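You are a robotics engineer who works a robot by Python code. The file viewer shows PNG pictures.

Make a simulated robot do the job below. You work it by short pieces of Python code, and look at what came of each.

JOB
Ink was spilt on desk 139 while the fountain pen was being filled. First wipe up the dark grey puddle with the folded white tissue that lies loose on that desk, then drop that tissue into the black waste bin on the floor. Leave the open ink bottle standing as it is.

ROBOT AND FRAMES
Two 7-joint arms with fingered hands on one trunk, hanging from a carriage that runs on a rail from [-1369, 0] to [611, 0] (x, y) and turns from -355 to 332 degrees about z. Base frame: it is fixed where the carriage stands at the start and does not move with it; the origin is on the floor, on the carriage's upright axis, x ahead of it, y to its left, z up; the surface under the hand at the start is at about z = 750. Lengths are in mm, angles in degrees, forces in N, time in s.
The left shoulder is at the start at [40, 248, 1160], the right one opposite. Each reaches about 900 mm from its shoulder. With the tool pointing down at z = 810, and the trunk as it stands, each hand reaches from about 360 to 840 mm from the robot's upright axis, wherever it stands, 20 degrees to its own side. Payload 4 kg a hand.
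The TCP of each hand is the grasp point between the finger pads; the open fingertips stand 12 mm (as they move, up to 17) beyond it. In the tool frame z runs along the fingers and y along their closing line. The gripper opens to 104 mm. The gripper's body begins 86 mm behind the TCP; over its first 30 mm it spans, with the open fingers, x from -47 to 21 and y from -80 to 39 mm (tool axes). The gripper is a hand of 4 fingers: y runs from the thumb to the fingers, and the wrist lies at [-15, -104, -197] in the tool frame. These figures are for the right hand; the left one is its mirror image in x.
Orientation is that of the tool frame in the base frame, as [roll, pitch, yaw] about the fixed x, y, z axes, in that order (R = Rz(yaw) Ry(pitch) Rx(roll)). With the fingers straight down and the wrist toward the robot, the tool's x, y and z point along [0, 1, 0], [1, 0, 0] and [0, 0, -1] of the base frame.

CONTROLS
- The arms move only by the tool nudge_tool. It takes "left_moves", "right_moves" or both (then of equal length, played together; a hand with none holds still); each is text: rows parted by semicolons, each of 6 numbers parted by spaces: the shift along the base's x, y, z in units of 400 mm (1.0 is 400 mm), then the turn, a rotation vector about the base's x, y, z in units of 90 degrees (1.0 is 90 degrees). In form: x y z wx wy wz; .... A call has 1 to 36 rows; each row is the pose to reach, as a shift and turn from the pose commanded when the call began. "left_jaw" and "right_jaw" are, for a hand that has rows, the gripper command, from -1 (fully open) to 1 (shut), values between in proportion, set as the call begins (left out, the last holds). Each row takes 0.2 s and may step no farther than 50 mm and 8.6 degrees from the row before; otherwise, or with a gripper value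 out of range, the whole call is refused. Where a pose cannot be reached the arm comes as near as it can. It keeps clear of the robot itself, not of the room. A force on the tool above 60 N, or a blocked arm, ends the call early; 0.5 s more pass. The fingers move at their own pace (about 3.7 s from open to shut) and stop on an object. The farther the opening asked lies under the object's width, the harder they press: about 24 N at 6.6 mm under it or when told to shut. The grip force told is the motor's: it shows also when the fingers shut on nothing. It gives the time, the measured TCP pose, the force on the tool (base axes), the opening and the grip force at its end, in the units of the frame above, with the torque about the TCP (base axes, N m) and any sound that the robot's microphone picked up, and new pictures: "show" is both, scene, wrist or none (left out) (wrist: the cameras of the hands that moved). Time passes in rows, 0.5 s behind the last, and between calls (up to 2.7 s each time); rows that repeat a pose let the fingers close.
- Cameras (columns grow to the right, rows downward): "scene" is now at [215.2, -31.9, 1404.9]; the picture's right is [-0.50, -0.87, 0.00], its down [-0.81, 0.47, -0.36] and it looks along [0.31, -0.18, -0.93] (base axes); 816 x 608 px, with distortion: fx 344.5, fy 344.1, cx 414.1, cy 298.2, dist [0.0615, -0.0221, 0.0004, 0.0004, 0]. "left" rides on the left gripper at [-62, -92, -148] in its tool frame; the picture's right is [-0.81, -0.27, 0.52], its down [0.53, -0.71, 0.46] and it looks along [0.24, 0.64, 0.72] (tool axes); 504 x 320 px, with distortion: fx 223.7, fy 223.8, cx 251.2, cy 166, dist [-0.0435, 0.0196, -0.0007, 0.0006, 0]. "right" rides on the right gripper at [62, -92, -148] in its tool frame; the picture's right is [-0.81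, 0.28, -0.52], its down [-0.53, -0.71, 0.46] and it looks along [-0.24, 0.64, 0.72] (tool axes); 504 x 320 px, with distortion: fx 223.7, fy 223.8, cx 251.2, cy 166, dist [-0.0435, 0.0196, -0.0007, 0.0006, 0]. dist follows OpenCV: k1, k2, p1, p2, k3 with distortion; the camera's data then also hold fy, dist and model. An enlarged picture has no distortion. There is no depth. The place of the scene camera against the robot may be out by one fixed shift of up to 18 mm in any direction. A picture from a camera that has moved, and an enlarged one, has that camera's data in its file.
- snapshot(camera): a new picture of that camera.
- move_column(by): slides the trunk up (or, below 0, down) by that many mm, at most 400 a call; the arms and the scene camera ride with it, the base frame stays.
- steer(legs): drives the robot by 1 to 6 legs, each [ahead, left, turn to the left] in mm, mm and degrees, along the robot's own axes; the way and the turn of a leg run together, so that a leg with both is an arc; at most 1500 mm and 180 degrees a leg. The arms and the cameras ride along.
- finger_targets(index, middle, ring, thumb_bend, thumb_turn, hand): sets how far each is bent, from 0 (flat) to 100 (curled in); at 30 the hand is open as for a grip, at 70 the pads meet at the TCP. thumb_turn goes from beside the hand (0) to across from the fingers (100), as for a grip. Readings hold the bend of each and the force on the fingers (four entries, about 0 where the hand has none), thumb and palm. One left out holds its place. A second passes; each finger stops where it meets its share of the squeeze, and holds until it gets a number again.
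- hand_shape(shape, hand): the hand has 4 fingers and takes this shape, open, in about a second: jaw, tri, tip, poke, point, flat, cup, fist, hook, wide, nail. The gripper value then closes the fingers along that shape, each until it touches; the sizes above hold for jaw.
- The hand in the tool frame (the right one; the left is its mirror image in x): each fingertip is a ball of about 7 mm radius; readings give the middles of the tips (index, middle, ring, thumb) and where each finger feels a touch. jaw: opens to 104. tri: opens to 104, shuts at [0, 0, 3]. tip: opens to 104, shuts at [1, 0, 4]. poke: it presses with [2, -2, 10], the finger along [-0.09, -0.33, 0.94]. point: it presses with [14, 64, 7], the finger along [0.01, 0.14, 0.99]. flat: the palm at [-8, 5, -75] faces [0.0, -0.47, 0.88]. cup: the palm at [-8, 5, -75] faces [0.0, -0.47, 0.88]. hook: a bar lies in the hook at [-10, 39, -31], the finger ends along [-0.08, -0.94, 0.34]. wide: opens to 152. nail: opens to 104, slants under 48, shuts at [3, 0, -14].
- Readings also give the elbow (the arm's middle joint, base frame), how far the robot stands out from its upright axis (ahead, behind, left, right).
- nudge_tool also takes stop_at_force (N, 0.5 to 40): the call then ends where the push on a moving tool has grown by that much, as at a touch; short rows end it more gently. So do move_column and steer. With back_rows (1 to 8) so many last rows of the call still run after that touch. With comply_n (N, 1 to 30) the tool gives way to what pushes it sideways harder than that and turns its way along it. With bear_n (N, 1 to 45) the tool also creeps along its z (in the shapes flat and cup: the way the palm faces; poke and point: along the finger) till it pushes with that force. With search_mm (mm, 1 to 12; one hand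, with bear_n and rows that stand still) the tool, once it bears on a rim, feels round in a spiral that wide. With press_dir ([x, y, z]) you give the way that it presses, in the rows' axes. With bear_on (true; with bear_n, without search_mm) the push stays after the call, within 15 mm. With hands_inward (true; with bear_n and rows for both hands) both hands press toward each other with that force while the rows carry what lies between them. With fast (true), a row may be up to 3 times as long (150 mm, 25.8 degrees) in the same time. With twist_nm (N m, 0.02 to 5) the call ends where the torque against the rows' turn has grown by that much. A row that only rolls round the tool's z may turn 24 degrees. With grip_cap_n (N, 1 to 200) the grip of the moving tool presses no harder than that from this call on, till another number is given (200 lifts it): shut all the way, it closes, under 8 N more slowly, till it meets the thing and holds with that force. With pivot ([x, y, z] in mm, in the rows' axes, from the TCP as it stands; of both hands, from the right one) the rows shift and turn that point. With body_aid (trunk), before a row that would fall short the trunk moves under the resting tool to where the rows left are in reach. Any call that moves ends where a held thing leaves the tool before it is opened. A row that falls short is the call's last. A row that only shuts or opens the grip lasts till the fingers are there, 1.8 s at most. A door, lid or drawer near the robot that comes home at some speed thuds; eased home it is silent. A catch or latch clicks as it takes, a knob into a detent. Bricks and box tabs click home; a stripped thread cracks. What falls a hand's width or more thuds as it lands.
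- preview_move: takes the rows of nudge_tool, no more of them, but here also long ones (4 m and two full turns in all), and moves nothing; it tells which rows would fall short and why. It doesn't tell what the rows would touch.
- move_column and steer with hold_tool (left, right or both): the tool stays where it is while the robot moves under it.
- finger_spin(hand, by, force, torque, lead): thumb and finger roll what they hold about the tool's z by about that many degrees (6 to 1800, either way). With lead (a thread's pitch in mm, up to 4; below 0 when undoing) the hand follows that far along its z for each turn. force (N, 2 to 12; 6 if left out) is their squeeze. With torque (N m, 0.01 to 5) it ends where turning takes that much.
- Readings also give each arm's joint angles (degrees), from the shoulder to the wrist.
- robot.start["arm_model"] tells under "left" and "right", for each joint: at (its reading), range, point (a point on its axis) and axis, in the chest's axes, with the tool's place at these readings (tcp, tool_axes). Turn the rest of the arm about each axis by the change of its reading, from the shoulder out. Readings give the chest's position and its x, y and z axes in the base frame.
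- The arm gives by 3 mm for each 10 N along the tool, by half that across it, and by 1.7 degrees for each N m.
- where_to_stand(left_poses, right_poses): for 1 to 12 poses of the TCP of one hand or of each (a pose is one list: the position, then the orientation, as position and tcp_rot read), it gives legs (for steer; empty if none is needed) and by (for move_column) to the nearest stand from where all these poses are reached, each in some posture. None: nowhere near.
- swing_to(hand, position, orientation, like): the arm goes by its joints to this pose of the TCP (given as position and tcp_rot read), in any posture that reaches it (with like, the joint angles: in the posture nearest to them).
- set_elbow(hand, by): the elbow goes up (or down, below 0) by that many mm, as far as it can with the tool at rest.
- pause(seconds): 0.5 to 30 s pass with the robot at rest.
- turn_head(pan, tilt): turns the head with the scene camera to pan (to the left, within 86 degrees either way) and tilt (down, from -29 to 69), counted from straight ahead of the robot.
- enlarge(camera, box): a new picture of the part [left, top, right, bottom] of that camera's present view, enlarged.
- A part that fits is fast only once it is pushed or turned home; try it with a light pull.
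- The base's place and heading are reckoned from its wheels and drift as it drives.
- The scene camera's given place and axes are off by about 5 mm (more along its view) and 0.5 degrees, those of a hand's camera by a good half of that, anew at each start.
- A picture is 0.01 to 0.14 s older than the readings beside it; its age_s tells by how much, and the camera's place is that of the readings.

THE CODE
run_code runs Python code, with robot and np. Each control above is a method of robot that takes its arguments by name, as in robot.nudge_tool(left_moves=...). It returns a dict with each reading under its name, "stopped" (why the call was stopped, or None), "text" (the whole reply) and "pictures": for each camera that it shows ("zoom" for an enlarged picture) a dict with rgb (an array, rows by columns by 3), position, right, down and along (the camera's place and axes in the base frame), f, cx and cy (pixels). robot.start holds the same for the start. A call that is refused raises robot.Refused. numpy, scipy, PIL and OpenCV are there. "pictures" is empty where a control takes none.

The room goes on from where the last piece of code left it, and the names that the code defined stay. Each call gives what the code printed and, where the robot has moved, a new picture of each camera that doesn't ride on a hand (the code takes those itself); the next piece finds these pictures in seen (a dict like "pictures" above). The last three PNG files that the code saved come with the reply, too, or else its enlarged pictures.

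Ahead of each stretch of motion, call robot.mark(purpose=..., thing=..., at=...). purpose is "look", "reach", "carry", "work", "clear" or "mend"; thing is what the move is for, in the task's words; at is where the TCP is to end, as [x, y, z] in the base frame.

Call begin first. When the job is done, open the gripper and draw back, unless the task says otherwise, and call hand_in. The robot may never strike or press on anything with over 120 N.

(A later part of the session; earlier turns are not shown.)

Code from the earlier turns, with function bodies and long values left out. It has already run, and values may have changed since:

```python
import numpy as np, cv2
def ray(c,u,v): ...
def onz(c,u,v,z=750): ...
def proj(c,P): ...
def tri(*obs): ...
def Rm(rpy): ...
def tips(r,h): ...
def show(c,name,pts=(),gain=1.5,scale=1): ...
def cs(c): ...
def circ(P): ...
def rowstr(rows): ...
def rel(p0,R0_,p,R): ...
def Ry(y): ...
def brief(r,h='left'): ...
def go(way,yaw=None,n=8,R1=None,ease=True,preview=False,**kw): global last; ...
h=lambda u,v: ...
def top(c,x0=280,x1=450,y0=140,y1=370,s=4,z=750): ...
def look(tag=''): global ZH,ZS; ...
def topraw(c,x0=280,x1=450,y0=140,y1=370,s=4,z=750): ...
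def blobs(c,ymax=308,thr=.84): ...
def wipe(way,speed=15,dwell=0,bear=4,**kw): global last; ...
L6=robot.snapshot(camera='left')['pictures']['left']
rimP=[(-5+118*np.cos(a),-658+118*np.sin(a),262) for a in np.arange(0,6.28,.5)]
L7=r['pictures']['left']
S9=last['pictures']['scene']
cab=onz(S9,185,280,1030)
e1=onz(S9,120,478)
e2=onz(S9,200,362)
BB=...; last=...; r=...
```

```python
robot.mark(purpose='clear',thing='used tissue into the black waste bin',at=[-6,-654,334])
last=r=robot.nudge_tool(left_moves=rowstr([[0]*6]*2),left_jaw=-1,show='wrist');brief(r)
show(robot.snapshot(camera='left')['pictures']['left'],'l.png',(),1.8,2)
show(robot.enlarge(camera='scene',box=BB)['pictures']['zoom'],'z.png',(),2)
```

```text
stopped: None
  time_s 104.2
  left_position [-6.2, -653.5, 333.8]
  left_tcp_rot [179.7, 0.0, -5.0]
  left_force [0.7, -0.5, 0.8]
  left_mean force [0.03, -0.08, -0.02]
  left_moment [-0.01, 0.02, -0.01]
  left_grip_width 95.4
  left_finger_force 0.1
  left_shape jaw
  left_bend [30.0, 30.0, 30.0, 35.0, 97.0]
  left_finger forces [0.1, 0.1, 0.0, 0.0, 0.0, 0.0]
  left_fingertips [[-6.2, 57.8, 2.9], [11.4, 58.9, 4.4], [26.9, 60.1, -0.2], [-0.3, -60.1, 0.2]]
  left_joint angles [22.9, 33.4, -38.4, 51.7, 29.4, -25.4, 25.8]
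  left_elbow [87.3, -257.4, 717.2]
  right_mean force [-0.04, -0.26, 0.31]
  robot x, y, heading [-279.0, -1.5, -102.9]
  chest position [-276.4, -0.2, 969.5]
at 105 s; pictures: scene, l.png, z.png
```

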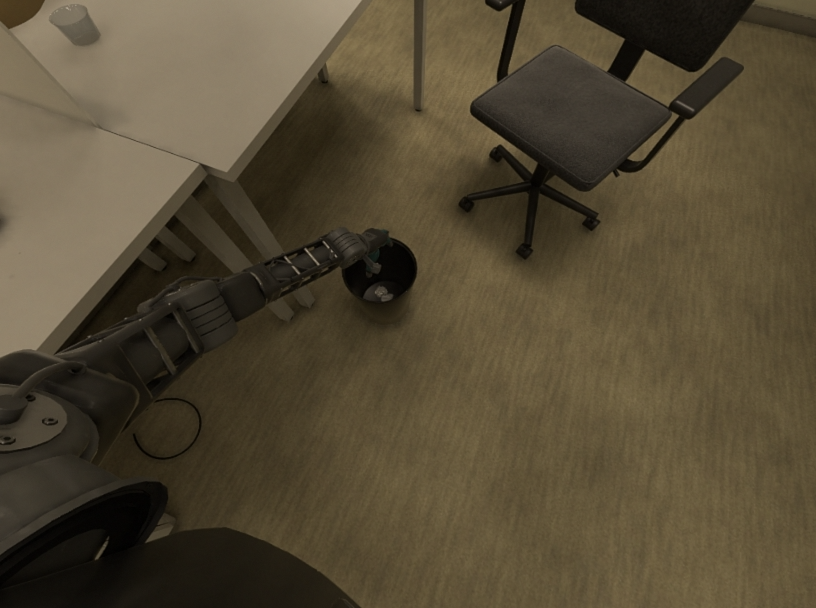

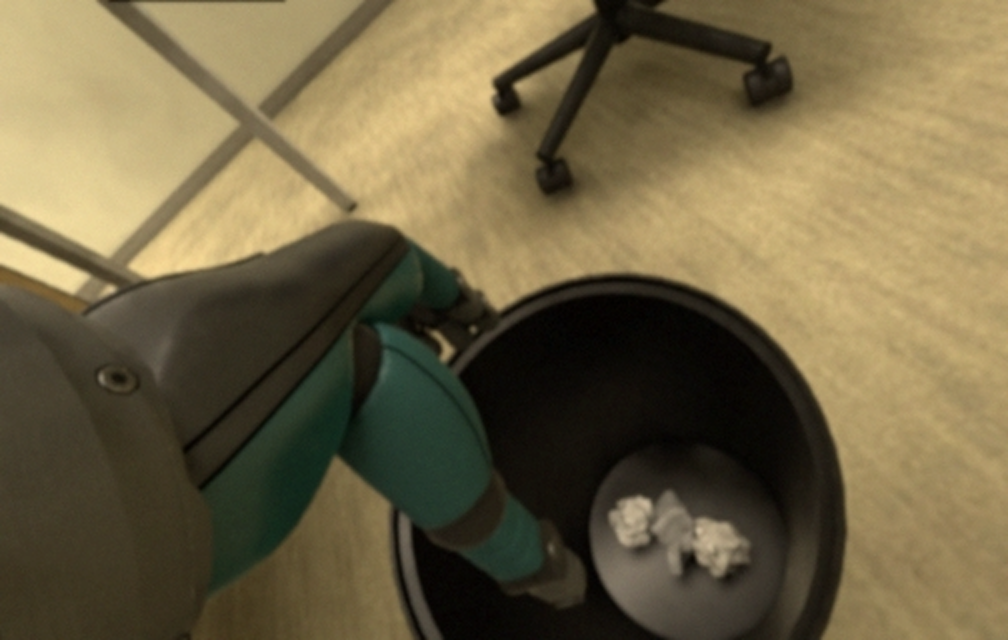

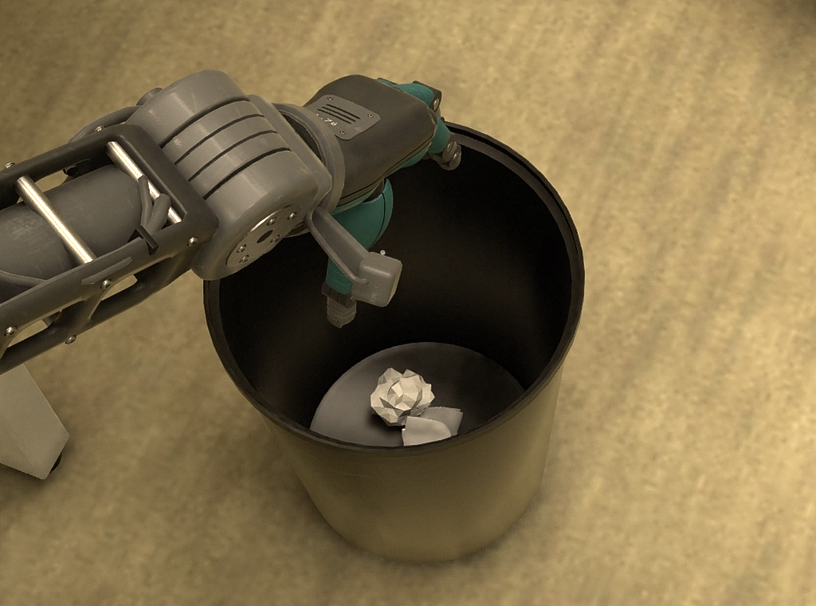

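```python
robot.mark(purpose='clear',thing='black waste bin',at=[-6,-654,624])
last=r=robot.move_column(by=290);print(r['stopped'],r['left_position'],r['left_force'])
show(robot.enlarge(camera='left',box=[270,200,440,320])['pictures']['zoom'],'lz.png',(),1.8,2)
robot.mark(purpose='look',thing='ink bottle and wiped desk 139',at=[-6,-654,624])
last=r=robot.turn_head(pan=86,tilt=45);S11=r['pictures']['scene']
print(proj(S11,(325,42,780)),proj(S11,(362,255,750)))
show(S11,'s.png',[(326,43,750),(362,255,750),(420,-60,750)],1.6)
```

```text
None [-5.0, -653.9, 623.6] [0.6, 0.2, 0.5]
[261.4 385.2] [171.7 402.6]
at 110 s; pictures: scene, lz.png, s.png
```

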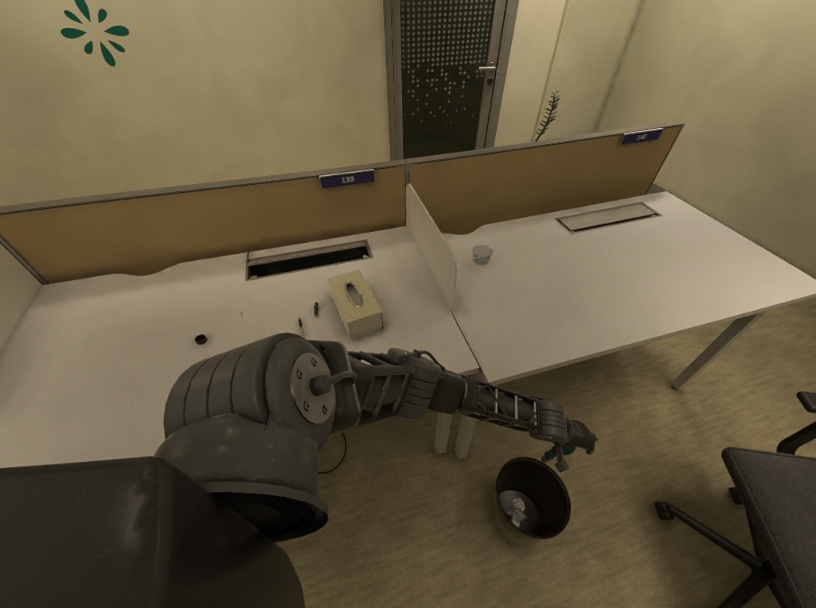

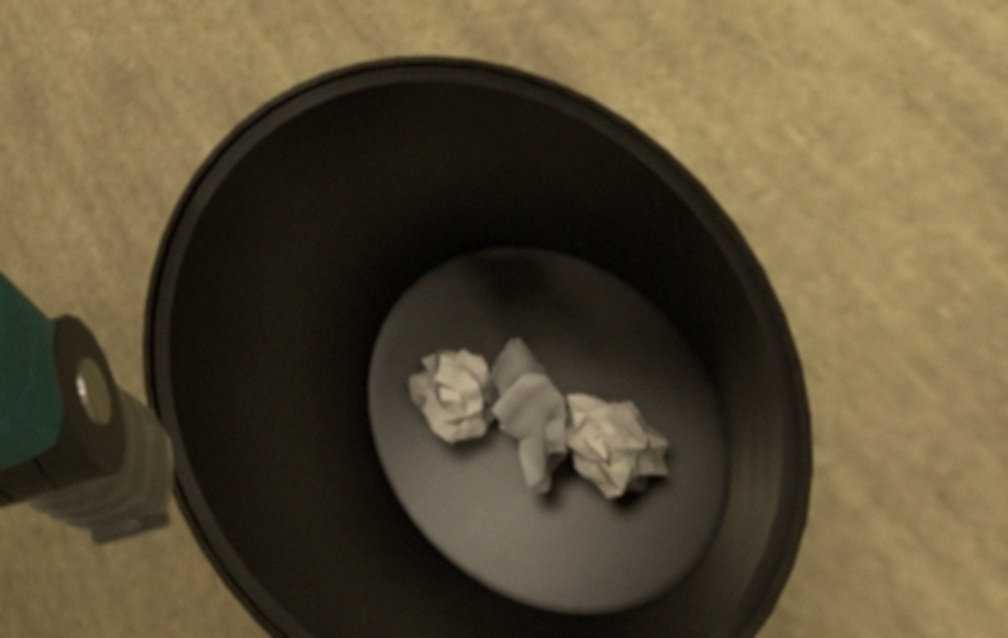

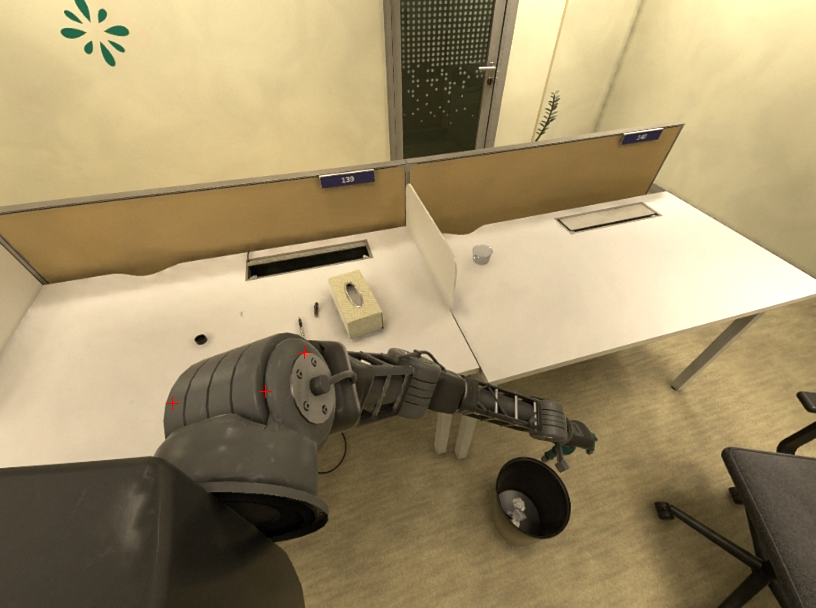

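Request:
hand_in()

```text
Handed in.
```

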